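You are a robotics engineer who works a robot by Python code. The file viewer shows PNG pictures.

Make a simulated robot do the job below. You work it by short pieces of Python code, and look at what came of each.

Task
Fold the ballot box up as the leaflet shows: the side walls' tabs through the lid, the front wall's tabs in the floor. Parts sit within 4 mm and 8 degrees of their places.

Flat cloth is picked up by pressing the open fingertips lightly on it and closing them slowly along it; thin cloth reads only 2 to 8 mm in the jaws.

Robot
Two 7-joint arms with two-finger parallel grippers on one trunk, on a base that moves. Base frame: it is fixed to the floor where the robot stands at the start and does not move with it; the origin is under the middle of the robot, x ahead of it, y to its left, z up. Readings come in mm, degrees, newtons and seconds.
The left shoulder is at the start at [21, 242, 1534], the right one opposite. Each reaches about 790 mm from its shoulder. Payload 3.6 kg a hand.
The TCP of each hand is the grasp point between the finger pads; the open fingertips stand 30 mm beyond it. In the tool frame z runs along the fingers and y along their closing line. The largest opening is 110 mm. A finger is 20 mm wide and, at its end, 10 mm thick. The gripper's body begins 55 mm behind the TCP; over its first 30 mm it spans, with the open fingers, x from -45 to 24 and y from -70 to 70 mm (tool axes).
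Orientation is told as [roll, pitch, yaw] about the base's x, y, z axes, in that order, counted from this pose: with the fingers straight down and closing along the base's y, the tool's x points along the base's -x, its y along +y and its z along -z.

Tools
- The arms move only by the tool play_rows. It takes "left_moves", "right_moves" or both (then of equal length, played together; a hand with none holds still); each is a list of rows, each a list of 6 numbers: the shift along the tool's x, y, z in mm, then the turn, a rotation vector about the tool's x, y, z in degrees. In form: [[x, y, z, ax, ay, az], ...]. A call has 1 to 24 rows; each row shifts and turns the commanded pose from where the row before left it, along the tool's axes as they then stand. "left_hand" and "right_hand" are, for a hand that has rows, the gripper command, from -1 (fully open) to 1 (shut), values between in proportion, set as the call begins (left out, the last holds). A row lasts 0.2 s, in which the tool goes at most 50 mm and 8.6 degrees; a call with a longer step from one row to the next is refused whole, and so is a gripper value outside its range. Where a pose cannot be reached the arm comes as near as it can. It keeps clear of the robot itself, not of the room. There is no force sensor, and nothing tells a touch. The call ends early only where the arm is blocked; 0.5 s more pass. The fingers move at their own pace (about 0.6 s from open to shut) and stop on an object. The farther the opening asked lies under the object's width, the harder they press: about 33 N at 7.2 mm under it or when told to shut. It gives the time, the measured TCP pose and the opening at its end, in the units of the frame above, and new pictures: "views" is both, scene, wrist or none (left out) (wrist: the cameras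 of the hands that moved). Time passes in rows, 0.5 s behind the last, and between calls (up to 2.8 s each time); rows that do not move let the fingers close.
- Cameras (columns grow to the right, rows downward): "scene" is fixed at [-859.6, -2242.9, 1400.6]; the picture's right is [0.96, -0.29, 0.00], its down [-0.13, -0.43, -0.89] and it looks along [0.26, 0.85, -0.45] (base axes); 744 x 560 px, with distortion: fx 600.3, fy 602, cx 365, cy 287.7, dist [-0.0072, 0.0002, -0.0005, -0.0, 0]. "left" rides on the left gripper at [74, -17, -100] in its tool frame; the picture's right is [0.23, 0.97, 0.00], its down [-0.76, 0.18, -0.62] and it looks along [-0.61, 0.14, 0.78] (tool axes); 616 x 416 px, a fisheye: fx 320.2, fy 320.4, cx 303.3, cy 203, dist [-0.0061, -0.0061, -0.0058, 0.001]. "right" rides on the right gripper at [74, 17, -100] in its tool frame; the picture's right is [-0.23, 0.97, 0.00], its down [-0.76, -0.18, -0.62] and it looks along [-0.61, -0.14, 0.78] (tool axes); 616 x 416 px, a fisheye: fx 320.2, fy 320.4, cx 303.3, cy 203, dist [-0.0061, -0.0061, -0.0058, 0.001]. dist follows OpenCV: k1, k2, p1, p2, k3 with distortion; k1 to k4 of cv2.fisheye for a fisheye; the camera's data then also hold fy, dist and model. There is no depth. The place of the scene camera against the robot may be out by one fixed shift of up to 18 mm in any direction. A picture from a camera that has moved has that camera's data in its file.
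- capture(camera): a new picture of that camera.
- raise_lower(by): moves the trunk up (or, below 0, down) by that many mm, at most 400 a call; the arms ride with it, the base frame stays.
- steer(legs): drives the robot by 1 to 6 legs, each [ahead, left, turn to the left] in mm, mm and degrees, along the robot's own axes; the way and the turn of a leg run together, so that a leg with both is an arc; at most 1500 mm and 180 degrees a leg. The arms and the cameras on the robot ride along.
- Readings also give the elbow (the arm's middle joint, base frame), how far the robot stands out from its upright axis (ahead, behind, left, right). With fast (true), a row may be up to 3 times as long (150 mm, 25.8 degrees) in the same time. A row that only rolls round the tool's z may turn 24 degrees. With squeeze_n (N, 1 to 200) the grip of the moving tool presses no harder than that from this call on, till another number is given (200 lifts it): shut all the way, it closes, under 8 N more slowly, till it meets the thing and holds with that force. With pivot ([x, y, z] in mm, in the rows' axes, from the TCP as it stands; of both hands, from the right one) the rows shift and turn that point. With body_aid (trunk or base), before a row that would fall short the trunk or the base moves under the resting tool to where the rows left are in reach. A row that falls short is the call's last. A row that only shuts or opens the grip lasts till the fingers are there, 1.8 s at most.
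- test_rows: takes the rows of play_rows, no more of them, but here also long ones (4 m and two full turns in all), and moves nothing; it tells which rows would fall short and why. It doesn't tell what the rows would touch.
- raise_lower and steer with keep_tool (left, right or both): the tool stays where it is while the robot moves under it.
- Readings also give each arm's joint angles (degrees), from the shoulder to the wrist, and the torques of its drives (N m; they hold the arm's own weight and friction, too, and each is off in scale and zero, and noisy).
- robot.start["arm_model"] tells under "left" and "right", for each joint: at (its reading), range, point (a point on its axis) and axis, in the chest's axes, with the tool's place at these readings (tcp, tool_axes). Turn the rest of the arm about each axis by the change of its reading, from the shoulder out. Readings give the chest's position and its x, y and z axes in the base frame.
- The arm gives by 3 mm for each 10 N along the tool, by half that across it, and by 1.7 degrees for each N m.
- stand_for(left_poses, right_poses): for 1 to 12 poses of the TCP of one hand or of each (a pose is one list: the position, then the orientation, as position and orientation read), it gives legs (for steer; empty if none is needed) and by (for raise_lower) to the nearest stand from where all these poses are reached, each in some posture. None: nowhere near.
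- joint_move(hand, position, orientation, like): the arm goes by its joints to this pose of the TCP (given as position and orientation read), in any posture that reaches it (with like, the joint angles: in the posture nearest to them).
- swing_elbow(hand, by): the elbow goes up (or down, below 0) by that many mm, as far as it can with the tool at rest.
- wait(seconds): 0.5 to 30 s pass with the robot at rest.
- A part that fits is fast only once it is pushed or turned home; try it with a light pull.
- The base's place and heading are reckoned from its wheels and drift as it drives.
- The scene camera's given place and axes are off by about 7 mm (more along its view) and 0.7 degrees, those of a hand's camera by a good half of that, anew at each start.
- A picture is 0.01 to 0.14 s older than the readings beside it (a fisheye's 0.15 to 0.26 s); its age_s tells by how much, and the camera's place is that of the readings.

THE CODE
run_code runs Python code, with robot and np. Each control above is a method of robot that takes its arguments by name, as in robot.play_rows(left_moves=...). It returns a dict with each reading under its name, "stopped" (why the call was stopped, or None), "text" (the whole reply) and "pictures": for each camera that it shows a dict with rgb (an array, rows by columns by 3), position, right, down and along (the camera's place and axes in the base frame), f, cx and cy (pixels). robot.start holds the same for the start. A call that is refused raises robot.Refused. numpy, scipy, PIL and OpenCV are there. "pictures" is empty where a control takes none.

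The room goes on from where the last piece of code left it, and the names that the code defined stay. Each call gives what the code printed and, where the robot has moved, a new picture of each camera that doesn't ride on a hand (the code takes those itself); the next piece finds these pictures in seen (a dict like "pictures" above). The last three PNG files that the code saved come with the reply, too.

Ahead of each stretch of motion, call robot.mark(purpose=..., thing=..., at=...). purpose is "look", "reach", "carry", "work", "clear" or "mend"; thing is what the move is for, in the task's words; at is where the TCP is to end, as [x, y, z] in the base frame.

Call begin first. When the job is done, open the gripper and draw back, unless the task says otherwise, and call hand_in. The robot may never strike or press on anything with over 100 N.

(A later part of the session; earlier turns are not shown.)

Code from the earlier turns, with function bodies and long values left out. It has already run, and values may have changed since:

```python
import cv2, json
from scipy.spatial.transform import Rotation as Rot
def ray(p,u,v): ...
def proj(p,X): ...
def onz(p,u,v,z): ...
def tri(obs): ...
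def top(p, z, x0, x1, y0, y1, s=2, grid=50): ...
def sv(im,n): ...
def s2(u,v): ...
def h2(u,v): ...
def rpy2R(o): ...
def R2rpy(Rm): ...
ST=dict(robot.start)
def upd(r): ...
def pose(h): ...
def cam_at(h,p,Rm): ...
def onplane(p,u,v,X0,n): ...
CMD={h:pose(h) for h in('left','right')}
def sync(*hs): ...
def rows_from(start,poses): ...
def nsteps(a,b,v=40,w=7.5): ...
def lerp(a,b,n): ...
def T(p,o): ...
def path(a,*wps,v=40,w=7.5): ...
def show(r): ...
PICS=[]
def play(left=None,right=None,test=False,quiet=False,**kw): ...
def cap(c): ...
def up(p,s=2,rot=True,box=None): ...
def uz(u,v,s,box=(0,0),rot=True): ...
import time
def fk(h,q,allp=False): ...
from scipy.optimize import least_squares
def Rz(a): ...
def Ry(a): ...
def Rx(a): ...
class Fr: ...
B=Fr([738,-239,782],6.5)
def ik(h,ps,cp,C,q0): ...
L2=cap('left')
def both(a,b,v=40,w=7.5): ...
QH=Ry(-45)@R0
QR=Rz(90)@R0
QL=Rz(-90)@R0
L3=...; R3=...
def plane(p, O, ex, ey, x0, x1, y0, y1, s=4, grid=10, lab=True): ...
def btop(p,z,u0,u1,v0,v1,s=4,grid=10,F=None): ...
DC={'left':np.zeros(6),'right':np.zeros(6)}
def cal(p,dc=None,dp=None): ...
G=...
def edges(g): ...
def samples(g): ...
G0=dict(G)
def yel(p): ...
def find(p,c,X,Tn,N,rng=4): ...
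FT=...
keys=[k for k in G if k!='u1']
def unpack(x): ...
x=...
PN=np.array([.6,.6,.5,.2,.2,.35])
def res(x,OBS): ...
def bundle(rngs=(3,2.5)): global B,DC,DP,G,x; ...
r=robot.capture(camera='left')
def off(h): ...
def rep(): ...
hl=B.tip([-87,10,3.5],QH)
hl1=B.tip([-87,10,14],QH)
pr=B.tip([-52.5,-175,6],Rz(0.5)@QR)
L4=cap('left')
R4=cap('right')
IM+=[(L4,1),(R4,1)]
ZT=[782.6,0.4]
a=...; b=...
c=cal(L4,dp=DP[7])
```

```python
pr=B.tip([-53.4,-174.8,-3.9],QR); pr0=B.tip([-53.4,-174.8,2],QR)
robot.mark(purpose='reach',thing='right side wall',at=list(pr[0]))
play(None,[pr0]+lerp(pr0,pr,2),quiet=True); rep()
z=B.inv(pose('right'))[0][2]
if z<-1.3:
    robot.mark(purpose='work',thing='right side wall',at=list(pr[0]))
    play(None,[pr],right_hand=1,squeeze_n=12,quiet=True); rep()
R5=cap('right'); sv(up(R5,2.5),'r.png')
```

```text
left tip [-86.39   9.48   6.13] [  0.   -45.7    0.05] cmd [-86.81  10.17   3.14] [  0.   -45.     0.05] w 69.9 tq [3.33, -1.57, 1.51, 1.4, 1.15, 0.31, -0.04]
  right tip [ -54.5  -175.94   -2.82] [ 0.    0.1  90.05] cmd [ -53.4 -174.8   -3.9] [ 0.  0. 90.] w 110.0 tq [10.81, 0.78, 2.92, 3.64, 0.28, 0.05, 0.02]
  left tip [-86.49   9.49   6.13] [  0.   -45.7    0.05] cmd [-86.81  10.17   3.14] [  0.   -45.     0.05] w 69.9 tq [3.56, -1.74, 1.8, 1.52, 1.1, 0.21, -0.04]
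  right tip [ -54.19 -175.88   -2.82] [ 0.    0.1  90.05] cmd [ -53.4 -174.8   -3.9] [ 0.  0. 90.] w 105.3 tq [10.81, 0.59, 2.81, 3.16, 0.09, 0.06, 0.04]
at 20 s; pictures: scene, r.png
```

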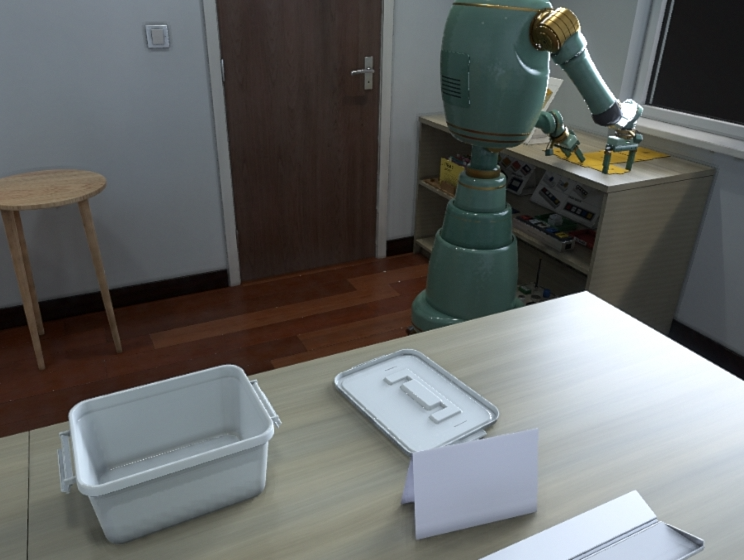

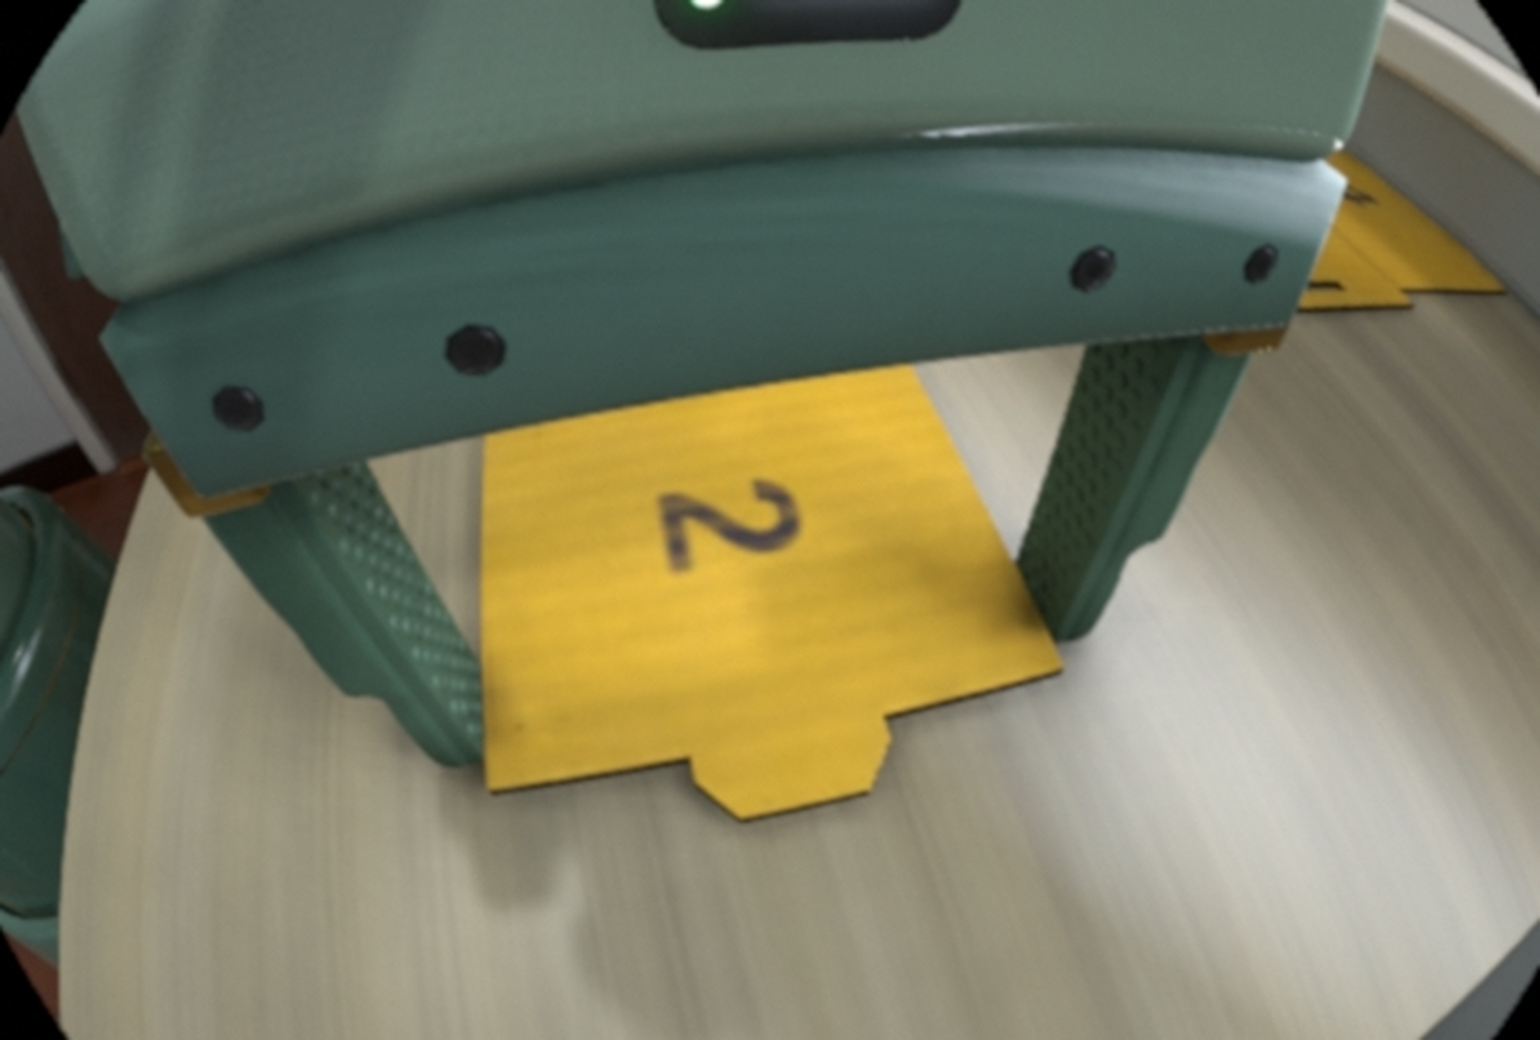

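```python
OFF={'right':np.array([-0.9,-1.1,0.5]),'left':np.array([0.2,-0.3,0.])}
def side(h,th,r0=96.3,dr=8,tilt=15):
    s=-1 if h=='right' else 1
    r=r0-dr*np.clip((th-25)/65,0,1); t=np.radians(th)
    p=np.array([-54.25,s*(G['a']+r*np.cos(t)),-2.6+r*np.sin(t)])
    return B.tip(p-OFF[h],Rx(s*tilt*np.clip(th/90,0,1))@(QR if h=='right' else QL))
print(B.inv(side('right',90)))
ps=[side('right',t) for t in (2,6,12,19,27,36,45)]
t=play(None,ps+[side('right',t) for t in (55,65,75,85,95,105)],test=True)
robot.mark(purpose='work',thing='right side wall',at=list(side('right',90)[0]))
play(None,ps,quiet=True); rep()
L5=cap('left');R5=cap('right'); sv(up(L5,2.5),'l.png');sv(up(R5,2.5),'r.png')
```

```text
(array([-53.35, -78.52,  85.2 ]), array([[-0.  , -1.  ,  0.  ],
       [-0.97,  0.  , -0.26],
       [ 0.26, -0.  , -0.97]]))
every row is in reach
  left tip [-86.38   9.28   6.17] [ -0.   -45.8    0.05] cmd [-86.81  10.17   3.14] [  0.   -45.     0.05] w 69.9 tq [3.68, -2.14, 1.6, 1.21, 1.16, 0.2, -0.1]
  right tip [ -54.14 -147.1    65.28] [-0.2   8.1  90.05] cmd [ -53.35 -144.87   63.25] [ 0.   7.5 90. ] w 105.4 tq [12.83, -2.5, 3.69, 4.88, 0.72, 0.91, 0.04]
at 22 s; pictures: scene, l.png, r.png
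```

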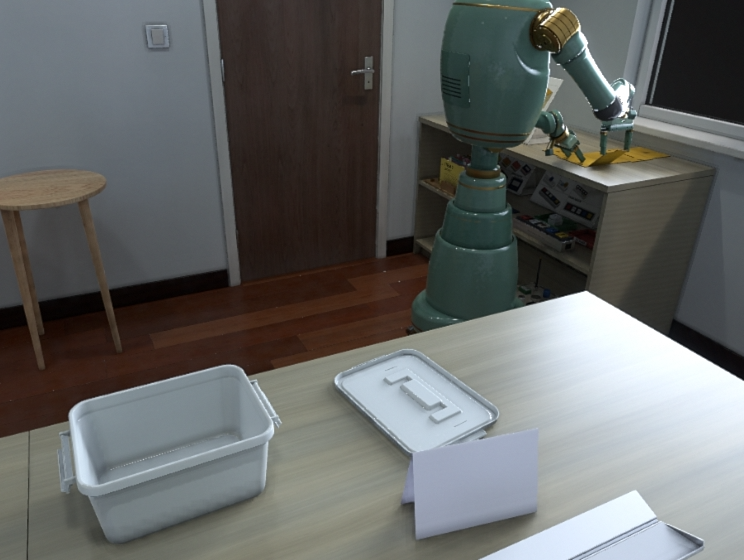

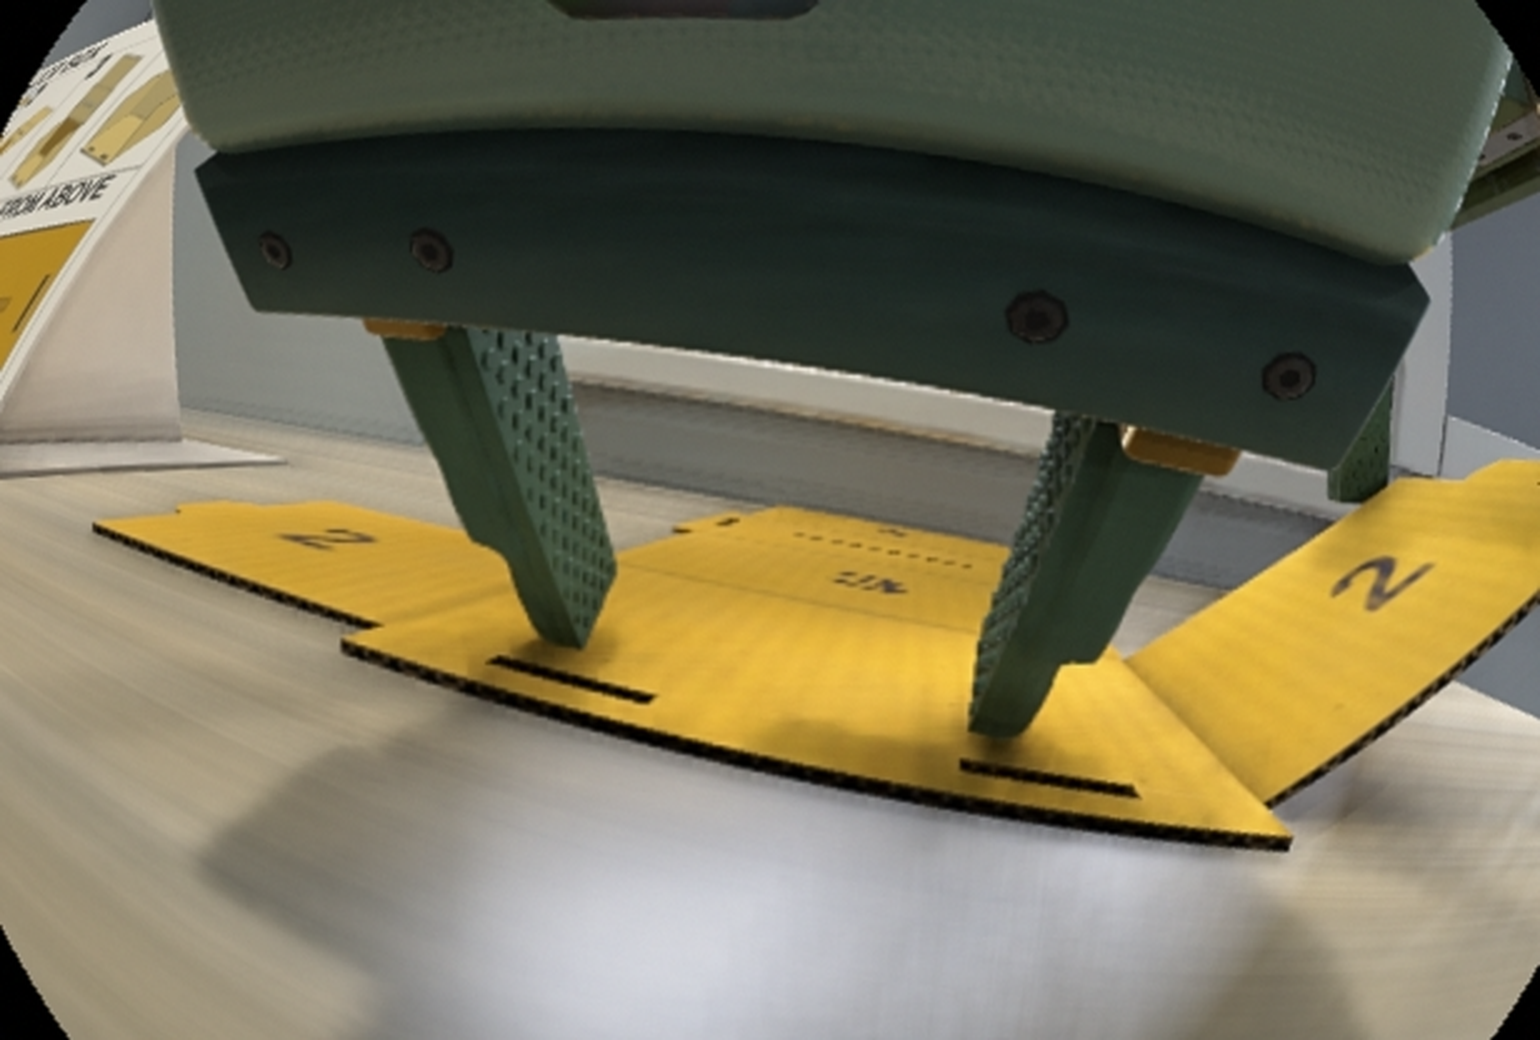

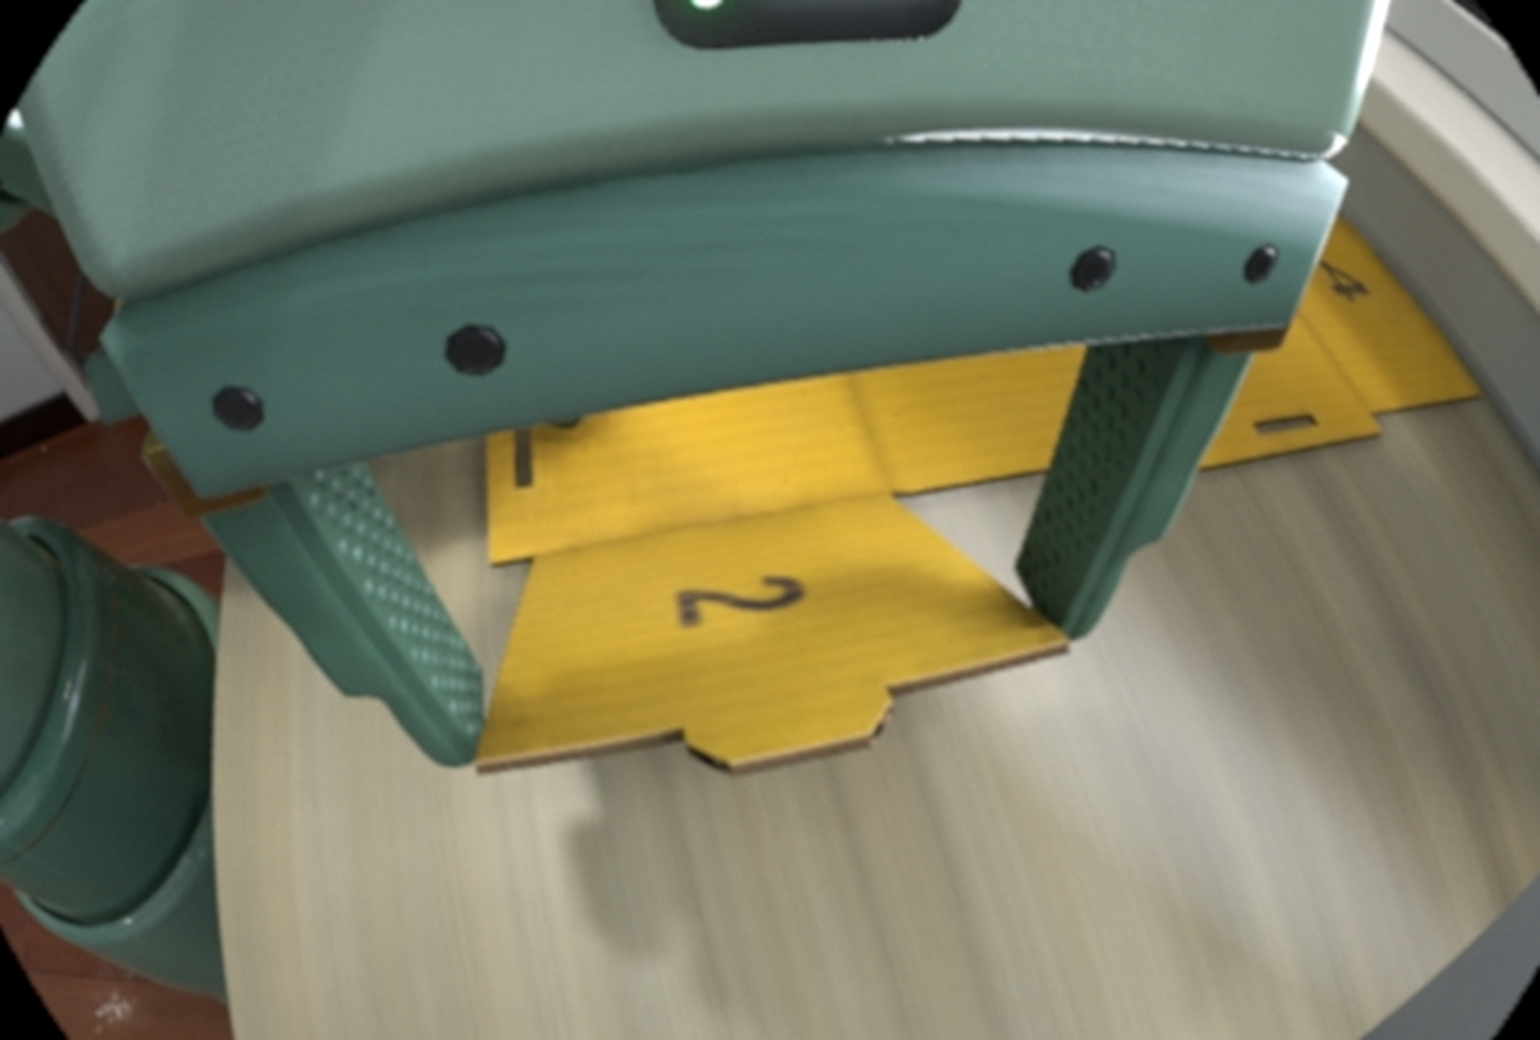

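```python
TH=2.6
D=dict(a=79.6,u0=-107.0,u1=-1.5,hw=110.6,ht=123.3,uf=-120.9,ab=81.0,hb=112.0,al=91.6,ll=110.0,hf=110.0,uc=-54.25,sl=36.,sw=5.6)
# state: x,y,yaw,z,roll,pitch, left, right, back, lid, front (degrees)
def frames(s,d=None):
    d=d or D
    Rf=Rz(s[2])@Ry(s[5])@Rx(s[4]); o=np.array([s[0],s[1],s[3]])+Rf@[0,0,-TH/2]; F={'floor':(o,Rf)}
    F['left']=(o+Rf@[0,d['a'],0],Rf@Rx(s[6])); F['right']=(o+Rf@[0,-d['a'],0],Rf@Rx(-s[7]))
    Rb=Rf@Ry(-s[8]); F['back']=(o,Rb); o2=o+Rb@[d['hb'],0,0]; Rl=Rb@Ry(-s[9]); F['lid']=(o2,Rl)
    F['front']=(o2+Rl@[d['ll'],0,0],Rl@Ry(-s[10])); return F
def rect(a,b,c,e): return [(a,c),(b,c),(b,e),(a,e)]
def outlines(d=None):
    d=d or D; O={}; uc=d['uc']
    O['floor']=[rect(d['uf'],0,-d['a'],d['a']),rect(-111.7,-105.9,25.3,54.7),rect(-111.7,-105.9,-54.7,-25.3)]
    w=[(d['u0'],0),(d['u1'],0),(d['u1'],d['hw']),(uc+17,d['hw']),(uc+17,d['hw']+5),(uc+11.3,d['ht']),(uc-11.3,d['ht']),(uc-17,d['hw']+5),(uc-17,d['hw']),(d['u0'],d['hw'])]
    O['left']=[w]; O['right']=[[(a,-b) for a,b in w][::-1]]
    O['back']=[rect(0,d['hb'],-d['ab'],d['ab'])]; m=-uc
    O['lid']=[rect(0,d['ll'],-d['al'],d['al'])]+[rect(m-d['sl']/2,m+d['sl']/2,s*d['a']-d['sw']/2,s*d['a']+d['sw']/2) for s in(1,-1)]+[rect(m-4,m+4,-45,45)]
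    O['front']=[rect(0,d['hf'],-d['ab'],d['ab'])]
    return O
def pt(s,k,a,b,c=0,d=None):
    o,Q=frames(s,d)[k]; return o+Q@[a,b,c]
def overlay(p,s,sc=2.5,box=None,parts=None,dp=None,gam=1.,d=None):
    c=cal(p,dp=dp); rot=p['cam']!='scene'; im=up(p,sc,rot,box).copy(); F=frames(s,d); box=box or (0,0)
    if gam!=1: im=((im/255.)**gam*255).astype(np.uint8)
    for k,polys in outlines(d).items():
        if parts and k not in parts: continue
        o,Q=F[k]
        for z,col in((TH/2,(255,0,0)),(-TH/2,(0,80,255))):
            for pl in polys:
                pl=np.array(pl+[pl[0]],float); pts=np.concatenate([np.linspace(pl[i],pl[i+1],max(2,int(np.linalg.norm(pl[i+1]-pl[i])/3))) for i in range(len(pl)-1)])
                uv=proj(c,o+np.c_[pts,np.full(len(pts),z)]@Q.T)
                if rot: uv=np.array([615,415])-uv
                for u,v in (uv-box[:2]+.5)*sc-.5:
                    if 0<u<im.shape[1] and 0<v<im.shape[0]: cv2.circle(im,(int(round(u)),int(round(v))),1,col,-1)
    return im
def fitpts(s,free,obs,sig=None,verbose=True):
    # obs: (picture,(u,v) raw px,part,(a,b,c))
    s=np.array(s,float)
    def f(y):
        t=s.copy(); t[free]=y
        r=[proj(cal(p),pt(t,k,*l))-uv for p,uv,k,l in obs]
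        return np.r_[np.ravel(r),(y-s[free])/(10 if sig is None else np.array(sig))]
    z=least_squares(f,s[free],loss='soft_l1'); t=s.copy(); t[free]=z.x
    if verbose: print('fit',t,'res',z.fun[:2*len(obs)].round(1))
    return t
SB=np.array([B.o[0],B.o[1],B.yaw,B.o[2],0,0,0,40,0,0,0.])
h=TH/2
obs=[(R5,uz(478,763,2.5),'right',(D['u0'],-D['hw'],h)),(R5,uz(1067,642,2.5),'right',(D['u1'],-D['hw'],h)),(R5,uz(490,562,2.5),'floor',(D['uf'],-D['a'],h)),(R5,uz(891,492,2.5),'floor',(D['u1'],-D['a']+.5,h))]
s1=fitpts(SB,[0,1,7],obs)
o,Q=R5['pose']
for r_ in(100,105,110.6): print(r_,[ (Q.T@(pt(s1,'right',D['uc'],-r_,z)-o)).round(1) for z in(h,-h)])
sv(overlay(R5,s1),'r.png'); sv(overlay(L5,s1),'l.png')
sv(np.hstack([up(R5,10,box=(165,260,225,325)),up(R5,10,box=(390,210,450,275))]),'c.png')
```

```text
fit [ 744.91 -228.9     7.05  782.52    0.      0.      0.     40.8     0.
    0.      0.  ] res [-1.8  0.3  1.6  0.  -1.6 -1.4  3.4 -0.7]
100 [array([ 3. ,  1.1, 30.7]), array([ 4.4,  1.1, 32.9])]
105 [array([ 7.2,  1.1, 28. ]), array([ 8.6,  1.1, 30.2])]
110.6 [array([11.9,  1.1, 25. ]), array([13.3,  1.1, 27.1])]
at 22 s; pictures: r.png, l.png, c.png
```

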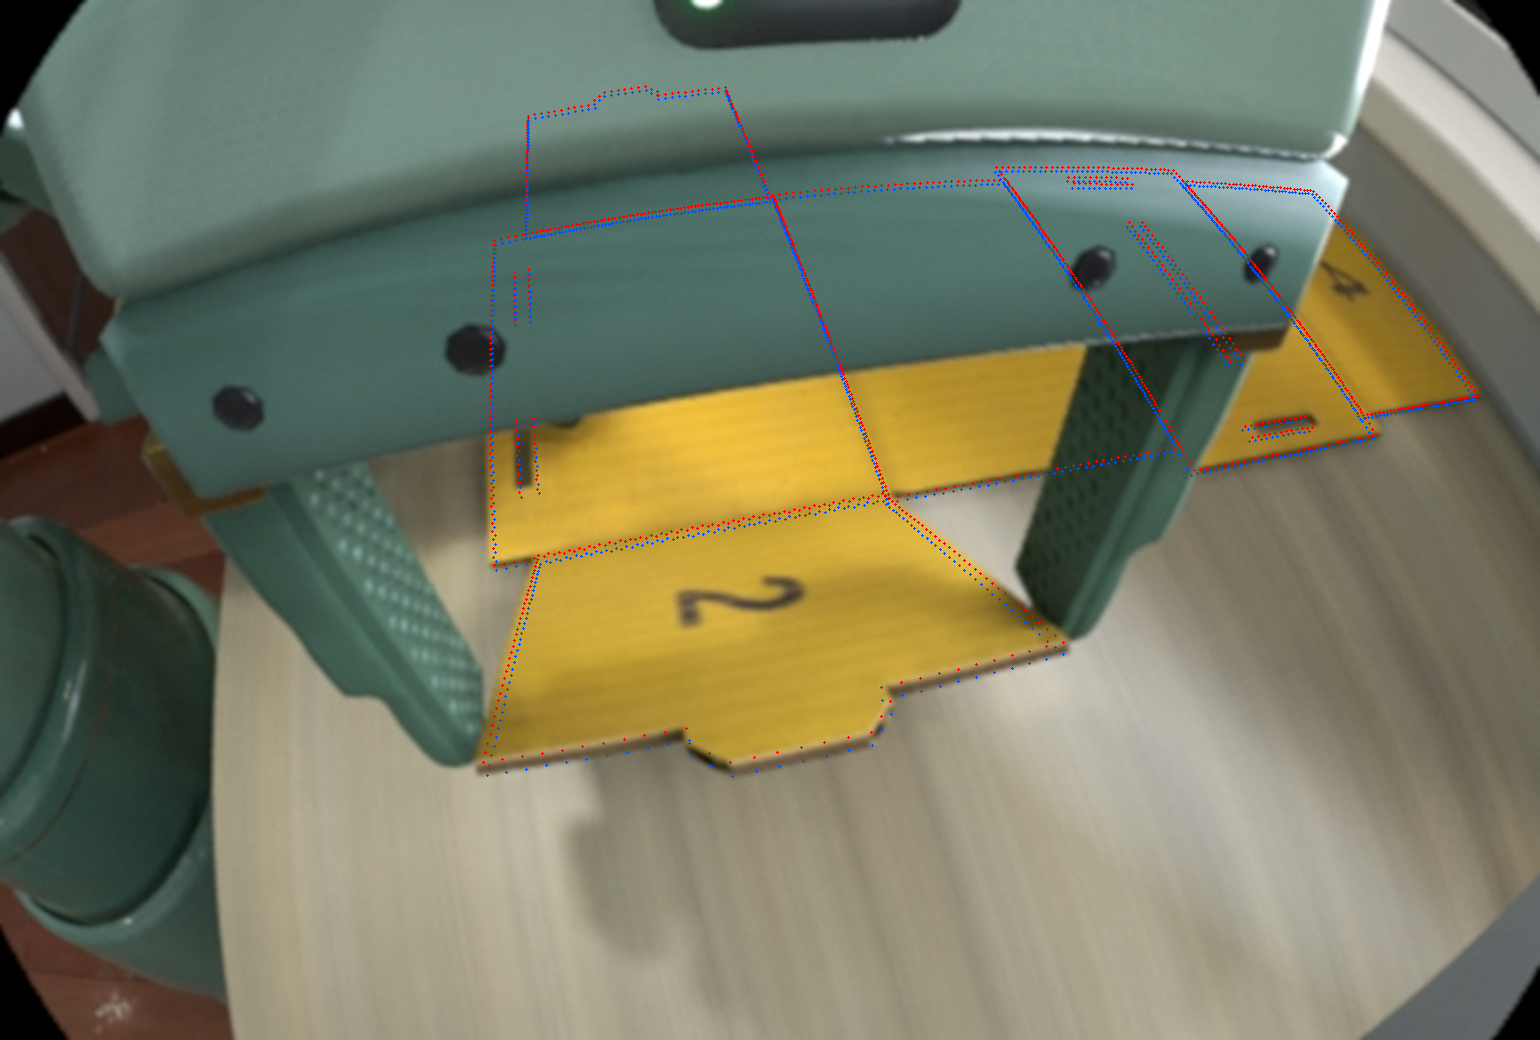

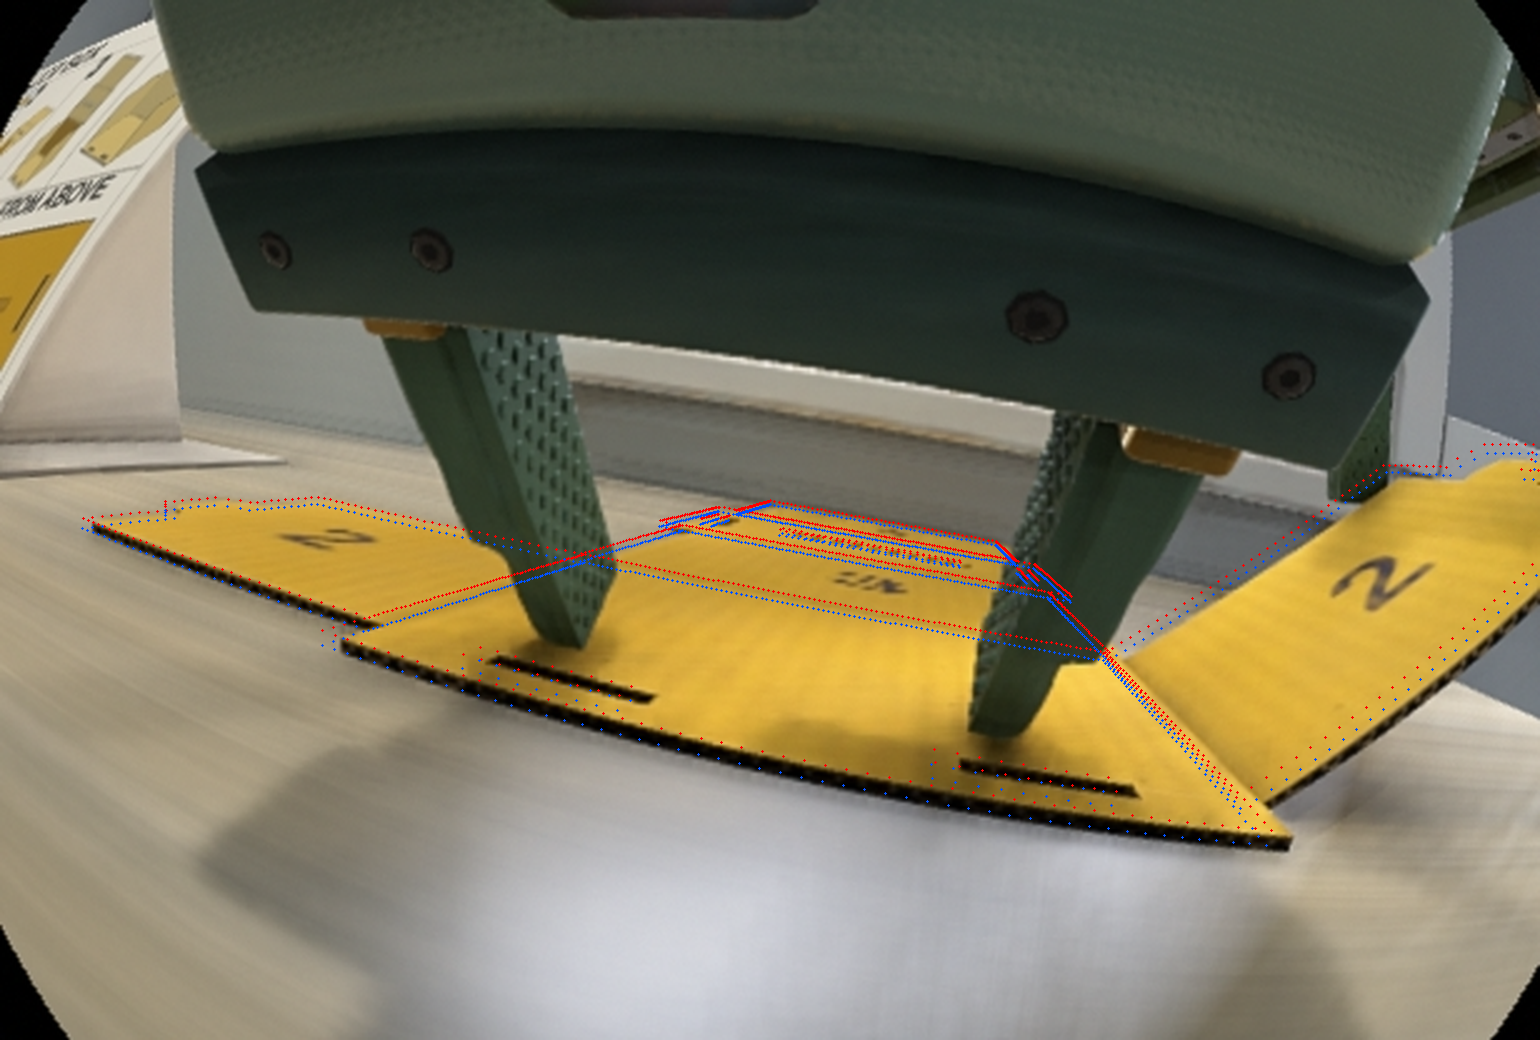

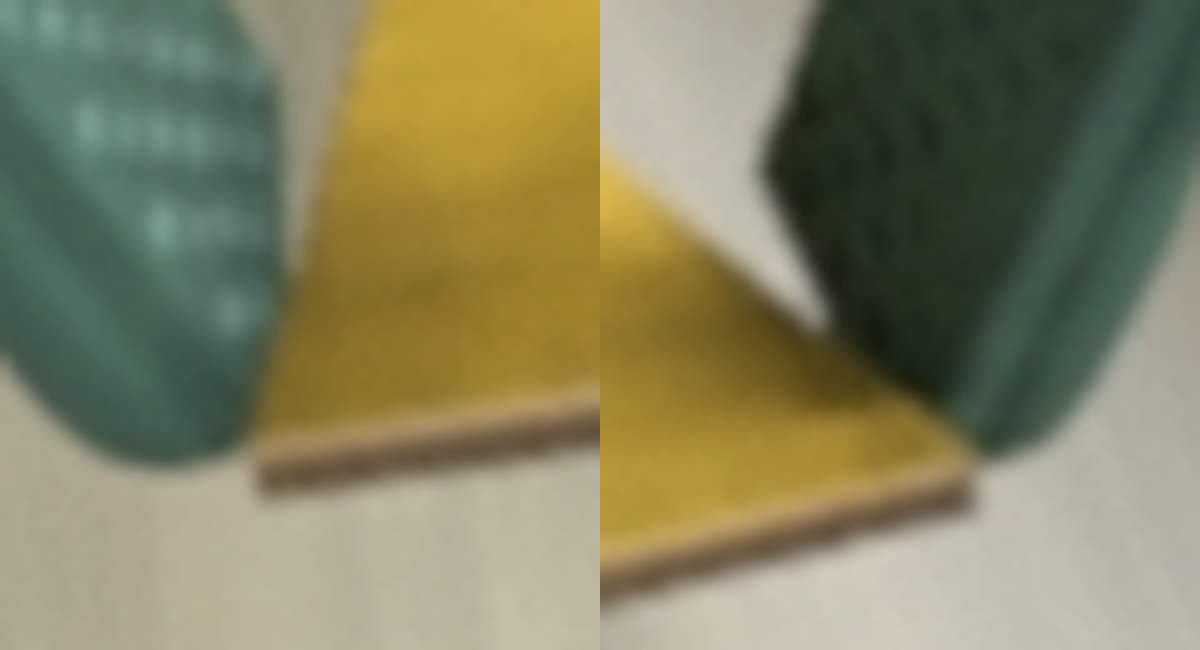

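```python
from matplotlib.path import Path as MPath
```

```text
Traceback (most recent call last):
  File "code21", line 2, in <module>
    from matplotlib.path import Path as MPath
ModuleNotFoundError: No module named 'matplotlib'
at 22 s; pictures: none, as the robot has not moved
```

```python
def inpoly(P2,pl):
    pl=np.array(pl,float); a=pl; b=np.roll(pl,-1,0); x=P2[:,0:1]; y=P2[:,1:2]
    c=((a[:,1]>y)!=(b[:,1]>y))&(x<(b[:,0]-a[:,0])*(y-a[:,1])/(b[:,1]-a[:,1]+1e-12)+a[:,0])
    return c.sum(1)%2==1
def msamples(d=None,step=6):
    out=[]; O0=outlines(D0)
    for k,polys in outlines(d).items():
        for j,pl in enumerate(polys):
            pl=np.array(pl,float); p0=np.array(O0[k][j],float); area=np.sum(p0[:,0]*np.roll(p0[:,1],-1)-np.roll(p0[:,0],-1)*p0[:,1])
            for i in range(len(pl)):
                a,b=pl[i],pl[(i+1)%len(pl)]; a0,b0=p0[i],p0[(i+1)%len(pl)]; ln=np.linalg.norm(b0-a0)
                if ln<5.7 or (k=='lid' and j==3 and ln<20): continue
                t=(b0-a0)/ln; n=np.array([t[1],-t[0]])*np.sign(area)*(1 if j==0 else -1); m=max(1,int((ln-4)/step))
                for f in ((2+(ln-4)*(np.arange(m)+.5)/m)/ln):
                    q=a+(b-a)*f; q0=a0+(b0-a0)*f
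                    if j==0:
                        if k in('left','right') and abs(q0[1])<4: continue
                        if k=='floor' and q0[0]>D0['u0']-3: continue
                        if k=='back' and (q0[0]<3 or q0[0]>D0['hb']-3): continue
                        if k=='lid' and abs(q0[1])<D0['ab']+3: continue
                        if k=='front' and q0[0]<3: continue
                    out.append((list(outlines(D0)).index(k),*q,*t,*n))
    return np.array(out)
D0=dict(D); PARTS=list(outlines(D0))
def mworld(s,M,zs,d=None):
    F=frames(s,d); O=np.array([F[k][0] for k in PARTS])[M[:,0].astype(int)]; Q=np.array([F[k][1] for k in PARTS])[M[:,0].astype(int)]
    return O+np.einsum('nij,nj->ni',Q,np.c_[M[:,1:3],zs]),np.einsum('nij,nj->ni',Q[:,:,:2],M[:,3:5]),np.einsum('nij,nj->ni',Q[:,:,:2],M[:,5:7]),Q[:,:,2]
def hand_boxes(w):
    return [((-45,-62,-130),(24,62,-55)),((-10,w/2,-55),(10,w/2+11,30.5)),((-10,-w/2-11,-55),(10,-w/2,30.5)),((-11,w/2,-55),(11,w/2+16,8)),((-11,-w/2-16,-55),(11,-w/2,8))]
def hit_box(o,X,lo,hi):
    dd=X-o; dd[abs(dd)<1e-9]=1e-9; t0=(np.array(lo)-o)/dd; t1=(np.array(hi)-o)/dd
    a=np.minimum(t0,t1).max(1); b=np.maximum(t0,t1).min(1); return (a<b)&(b>0)&(a<1)
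def cap(c):
    r=upd(robot.capture(camera=c)); p=r['pictures'][c]; p['pose']=pose(c) if c!='scene' else None; p['id']=len(PICS); p['cam']=c
    p['hands']=[(pose(h),ST[h+'_grip_width']) for h in('left','right')]; PICS.append(p); return p
def visible(p,c,s,M,d=None):
    X,Tn,N,Z=mworld(s,M,np.zeros(len(M)),d); o=c['position']; cs=((o-X)*Z).sum(1)/np.linalg.norm(o-X,axis=1); zs=np.sign(cs)*TH/2
    X=X+Z*zs[:,None]; ok=abs(cs)>0.1; F=frames(s,d)
    for i,k in enumerate(PARTS):
        O,Q=F[k]; ol=Q.T@(o-O); Xl=(X-O)@Q; t=ol[2]/(ol[2]-Xl[:,2]+1e-12); Y=ol[:2]+t[:,None]*(Xl[:,:2]-ol[:2]); ins=np.zeros(len(X),bool)
        for e in((0,0),(3,0),(-3,0),(0,3),(0,-3)): ins|=inpoly(Y+e,outlines(d)[k][0])
        ok&=~(ins&(t>0)&(t<0.99)&(M[:,0]!=i))
    for (hp,hq),w in p.get('hands',[]):
        for lo,hi in hand_boxes(w): ok&=~hit_box(hq.T@(o-hp),(X-hp)@hq,np.array(lo)-1.5,np.array(hi)+1.5)
    return ok,zs
def fitbox(s,free,pics,sig=None,rngs=(8,5,3,2),dfree=(),dp0=None,pn=None,verbose=True):
    s=np.array(s,float); s0=s.copy(); d=dict(D); dfree=list(dfree); nf=len(free); nd=len(dfree)
    sig=np.array([10,10,3,1,2,2,20,20,20,20,20.])[free] if sig is None else np.array(sig); pn=PN if pn is None else pn
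    y=np.r_[s[free],[d[k] for k in dfree],np.zeros(6*len(pics)) if dp0 is None else np.ravel(dp0)]
    def un(y):
        t=s.copy(); t[free]=y[:nf]; dd=dict(d); dd.update(zip(dfree,y[nf:nf+nd])); return t,dd,y[nf+nd:].reshape(-1,6)
    M0=msamples(d)
    for rng in rngs:
        t,dd,dp=un(y); M=msamples(dd); ob=[]
        for p,e in zip(pics,dp):
            c=cal(p,dp=e); ok,zs=visible(p,c,t,M,dd); idx=np.where(ok)[0]; X,Tn,N,_=mworld(t,M[idx],zs[idx],dd); o=find(p,c,X,Tn,N,rng).reshape(-1,5)
            ii=idx[o[:,0].astype(int)]; ob.append((ii,zs[ii],o[:,1:3],o[:,3:5]))
        def f(y):
            t,dd,dp=un(y); M=msamples(dd) if nd else M0; r=[]
            for p,e,(ii,zs,uv,n) in zip(pics,dp,ob):
                r.append(((proj(cal(p,dp=e),mworld(t,M[ii],zs,dd)[0])-uv)*n).sum(1)/0.5)
            return np.concatenate(r+[(y[:nf]-s0[free])/sig,(y[nf:nf+nd]-[d[k] for k in dfree])/3,(dp/pn).ravel()])
        z=least_squares(f,y,loss='cauchy',f_scale=1.5,max_nfev=20); y=z.x
    t,dd,dp=un(y)
    if verbose:
        sd=np.sqrt(np.diag(np.linalg.inv(z.jac.T@z.jac)))
        print('state',t,'sd',sd[:nf+nd],'med',np.median(abs(z.fun)).round(2),{k:round(float(dd[k]),1) for k in dfree})
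        for p,e,o in zip(pics,dp,ob): print('  ',p['cam'],'dp',e,dict(zip(PARTS,np.bincount(M0[o[0],0].astype(int),minlength=6).tolist())))
    return t,dp,dd
L5=cap('left');R5=cap('right')
s1=SB.copy(); s1[1]+=1.5; s1[7]=40
t0=time.time(); s1,dp,_=fitbox(s1,[0,1,2,4,7],[L5,R5]); print(time.time()-t0)
sv(overlay(R5,s1,dp=dp[1]),'r.png'); sv(overlay(L5,s1,dp=dp[0]),'l.png')
```

```text
state [ 745.03 -230.82    6.83  782.52   -1.17    0.      0.     39.87    0.
    0.      0.  ] sd [0.54 0.78 0.22 0.28 0.16] med 0.19 {}
   left dp [-0.    3.44  0.25 -1.19 -0.34  0.23] {'floor': 42, 'left': 41, 'right': 20, 'back': 9, 'lid': 16, 'front': 0}
   right dp [ 0.01 -0.24 -1.89 -0.05  0.07 -0.11] {'floor': 12, 'left': 0, 'right': 37, 'back': 8, 'lid': 25, 'front': 26}
0.7481465339660645
at 22 s; pictures: r.png, l.png
```

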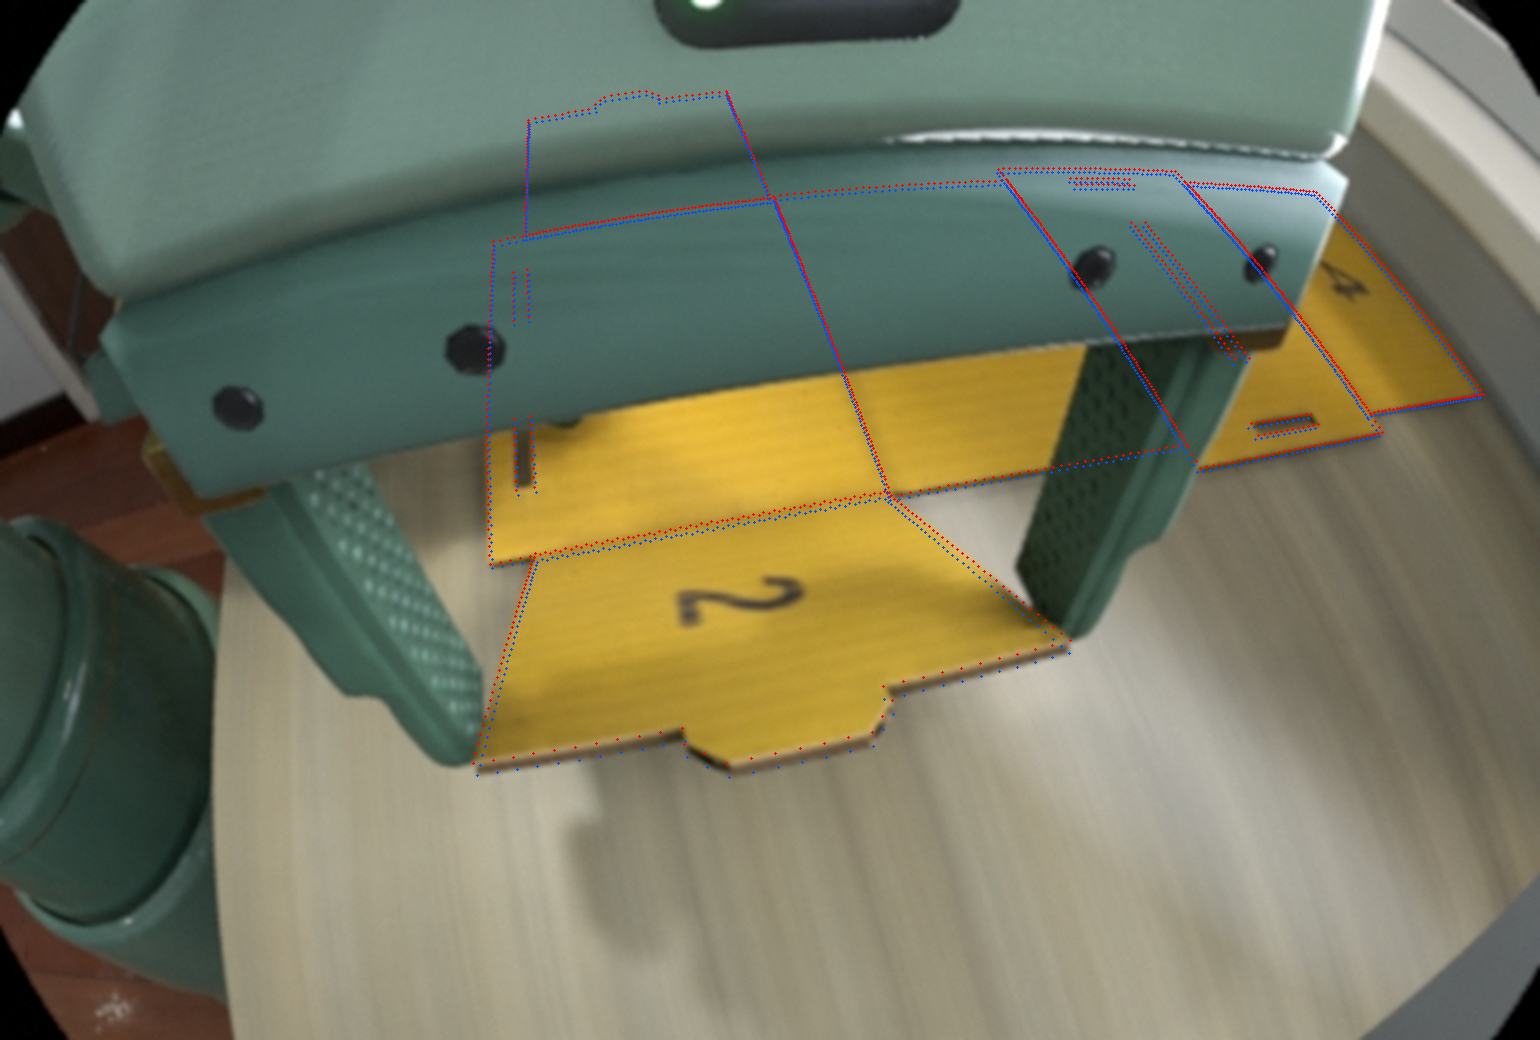

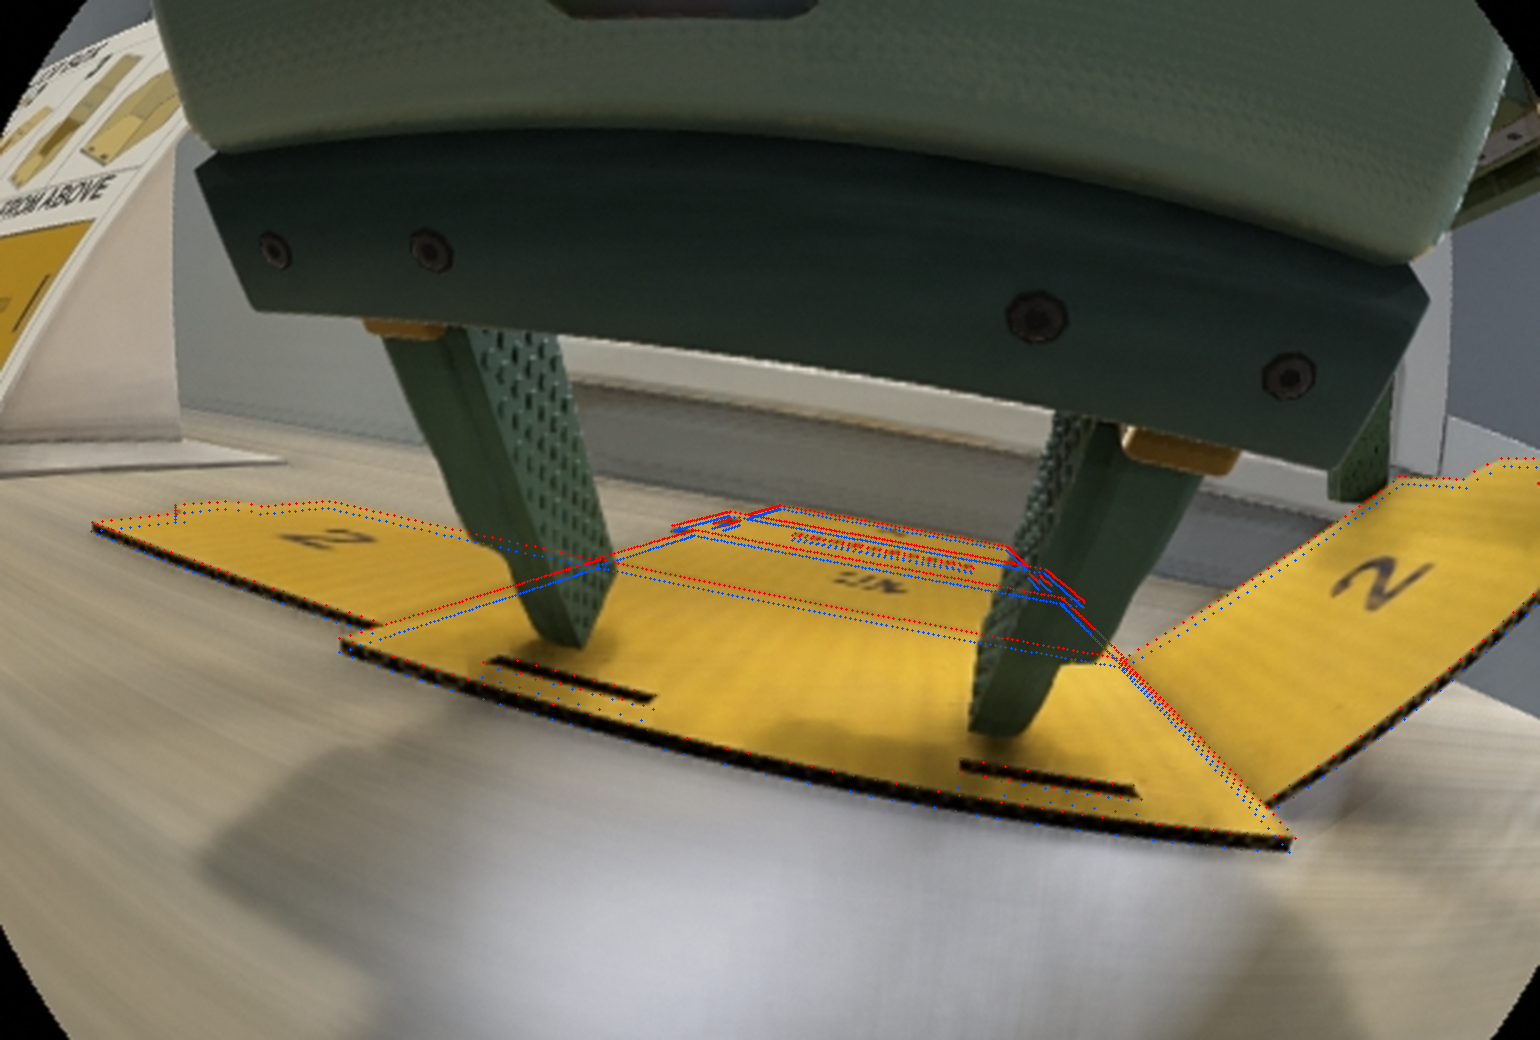

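```python
PN=np.array([1.2,1.2,1.,.3,.3,.4])
s1[4]=0
sR,dp,_=fitbox(s1,[0,1,2,3,7],[R5],pn=np.array([.01,.01,.01,.3,.3,.01]),sig=[10,10,3,5,20],rngs=(5,3,2))
o,Q=R5['pose']; Q=Rot.from_rotvec(np.radians(dp[0][3:])).as_matrix()@Q
for r_ in(100,105,110.6): print(r_,(Q.T@(pt(sR,'right',D['uc'],-r_,0)-o)).round(1))
sL,dp,_=fitbox(s1,[0,1,2,3,6,7],[L5],pn=np.array([.01,.01,.01,.3,.3,.01]),sig=[10,10,3,5,5,20],rngs=(8,5,3,2))
print(B.l(pt(sR,'floor',-54,-79.6)),B.l(pt(sL,'floor',-54,-79.6)))
def side2(h,th,hv,hz,r,tilt,piv=(8.,0,29.)):
    s=-1 if h=='right' else 1; t=np.radians(th); Q=B.R@Rx(s*tilt)@(QR if h=='right' else QL)
    p=B.w(np.array([-54.25,hv+s*r*np.cos(t),hz+r*np.sin(t)])-OFF[h]); return (p-Q@np.array(piv),Q)
pv=B.l(CMD['right'][0]+CMD['right'][1]@[8,0,29])+OFF['right']; print('cmd pivot',pv, np.hypot(pv[1]+78,pv[2]),np.degrees(np.arctan2(pv[2],-(pv[1]+78))))
```

```text
state [ 744.72 -230.03    6.97  786.14    0.      0.      0.     40.79    0.
    0.      0.  ] sd [0.13 0.45 0.04 0.42 0.29] med 0.11 {}
   right dp [ 0.   -0.   -0.    0.16  0.05 -0.  ] {'floor': 9, 'left': 0, 'right': 37, 'back': 8, 'lid': 25, 'front': 27}
100 [ 5.3  1.6 28.3]
105 [ 9.5  1.6 25.6]
110.6 [14.2  1.6 22.6]
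state [ 745.09 -234.01    6.64  782.      0.      0.      0.06   39.7     0.
    0.      0.  ] sd [0.23 0.14 0.11 0.09 0.09 0.15] med 0.2 {}
   left dp [-0.    0.    0.   -0.02 -0.21  0.  ] {'floor': 40, 'left': 39, 'right': 27, 'back': 11, 'lid': 16, 'front': 0}
[-55.41 -76.32   2.32] [-55.99 -80.01  -1.81]
cmd pivot [ -54.25 -153.77   65.79] 100.34738095289525 40.96646436757829
at 22 s; pictures: none, as the robot has not moved
```

```python
for p,w in((L3,69.9),(L4,69.9),(R3,110),(R4,110)):
    p['hands']=[(p['pose'],w)]
s0=SB.copy(); s0[7]=0
tiny=np.array([.01]*6)
for nm,p,s in(('R3',R3,s0),('R4',R4,s0),('R5',R5,s1),('L3',L3,s0),('L4',L4,s0),('L5',L5,s1)):
    print(nm,B.inv(p['pose'])[0],R2rpy(B.inv(p['pose'])[1]))
    fr_=[0,1,2,3,4,5]+([7] if s is s1 else [])
    t,_,_=fitbox(s,fr_,[p],pn=tiny,sig=[10,10,3,5,2,2,20][:len(fr_)],rngs=(8,5,3,2))
```

```text
R3 [ -65.97 -176.48   74.58] [ 0.   -0.2  89.45]
state [ 745.26 -232.92    7.73  782.62    0.07   -0.21    0.      0.      0.
    0.      0.  ] sd [0.12 0.13 0.05 0.39 0.2  0.08] med 0.11 {}
   right dp [ 0. -0. -0. -0.  0. -0.] {'floor': 16, 'left': 0, 'right': 49, 'back': 9, 'lid': 15, 'front': 18}
R4 [ -53.14 -175.53    6.28] [-0.4   0.   90.55]
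state [ 746.78 -232.97    6.84  782.77   -0.16   -0.13    0.      0.      0.
    0.      0.  ] sd [0.15 0.14 0.06 0.79 0.32 0.11] med 0.1 {}
   right dp [-0. -0. -0.  0.  0.  0.] {'floor': 0, 'left': 0, 'right': 40, 'back': 0, 'lid': 3, 'front': 22}
R5 [ -54.14 -147.1    65.28] [-0.2   8.1  90.05]
state [ 744.84 -230.37    6.96  785.23   -0.6    -0.06    0.     40.39    0.
    0.      0.  ] sd [0.12 0.19 0.05 0.56 0.45 0.05 0.43] med 0.11 {}
   right dp [ 0. -0. -0. -0.  0. -0.] {'floor': 9, 'left': 0, 'right': 37, 'back': 8, 'lid': 25, 'front': 28}
L3 [-116.01   -1.66   69.17] [ -0.2  -45.    -0.35]
state [ 745.66 -233.68    6.81  782.28   -0.07   -0.      0.      0.      0.
    0.      0.  ] sd [0.14 0.1  0.03 0.08 0.03 0.03] med 0.15 {}
   left dp [ 0.  0.  0.  0. -0.  0.] {'floor': 47, 'left': 49, 'right': 49, 'back': 24, 'lid': 27, 'front': 49}
L4 [-86.61  10.07   7.26] [  0.   -45.5    0.25]
state [ 746.61 -234.88    6.9   782.58    0.1    -0.14    0.      0.      0.
    0.      0.  ] sd [0.25 0.16 0.07 0.07 0.02 0.04] med 0.16 {}
   left dp [-0.  0. -0. -0.  0.  0.] {'floor': 42, 'left': 39, 'right': 35, 'back': 11, 'lid': 19, 'front': 1}
L5 [-86.38   9.28   6.17] [ -0.   -45.8    0.05]
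state [ 744.95 -233.99    6.68  781.59    0.08    0.23    0.     39.75    0.
    0.      0.  ] sd [0.23 0.14 0.1  0.12 0.04 0.06 0.12] med 0.2 {}
   left dp [ 0.  0.  0.  0. -0.  0.] {'floor': 41, 'left': 39, 'right': 27, 'back': 11, 'lid': 14, 'front': 0}
at 22 s; pictures: none, as the robot has not moved
```

```python
ths=[48,57,66,75,84,91,95]
ps=[side2('right',t,-77.3,1.0,100.6,7.5+7.5*(t-40)/55) for t in ths]
robot.mark(purpose='work',thing='right side wall',at=list(ps[-1][0]))
play(None,ps,quiet=True); rep()
L6=cap('left');R6=cap('right')
s2_=sL.copy(); s2_[7]=94
s2_,dp,_=fitbox(s2_,[0,1,2,3,6,7],[L6],pn=np.array([.01,.01,.01,.3,.3,.01]),sig=[10,10,3,5,5,20],rngs=(14,8,5,3,2))
sv(overlay(L6,s2_,dp=dp[0]),'l.png'); sv(up(R6,2.5),'r.png')
```

```text
left tip [-86.07   9.64   7.33] [ -0.2  -45.7    0.35] cmd [-86.81  10.17   3.14] [  0.   -45.     0.05] w 69.9 tq [2.79, -1.1, 1.46, 1.42, 1.26, 0.25, -0.12]
  right tip [-55.65 -58.99  97.92] [-0.5  15.1  89.95] cmd [-53.35 -59.96  97.68] [ 0. 15. 90.] w 105.3 tq [16.34, -5.28, 4.04, 6.45, -0.01, -0.09, -0.05]
state [ 746.04 -232.67    6.86  781.58    0.      0.      0.3    95.37    0.
    0.      0.  ] sd [0.34 0.25 0.15 0.13 0.1  0.39] med 0.37 {}
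   left dp [-0.   -0.    0.    0.17  0.01 -0.  ] {'floor': 32, 'left': 40, 'right': 3, 'back': 10, 'lid': 16, 'front': 0}
at 24 s; pictures: scene, l.png, r.png
```

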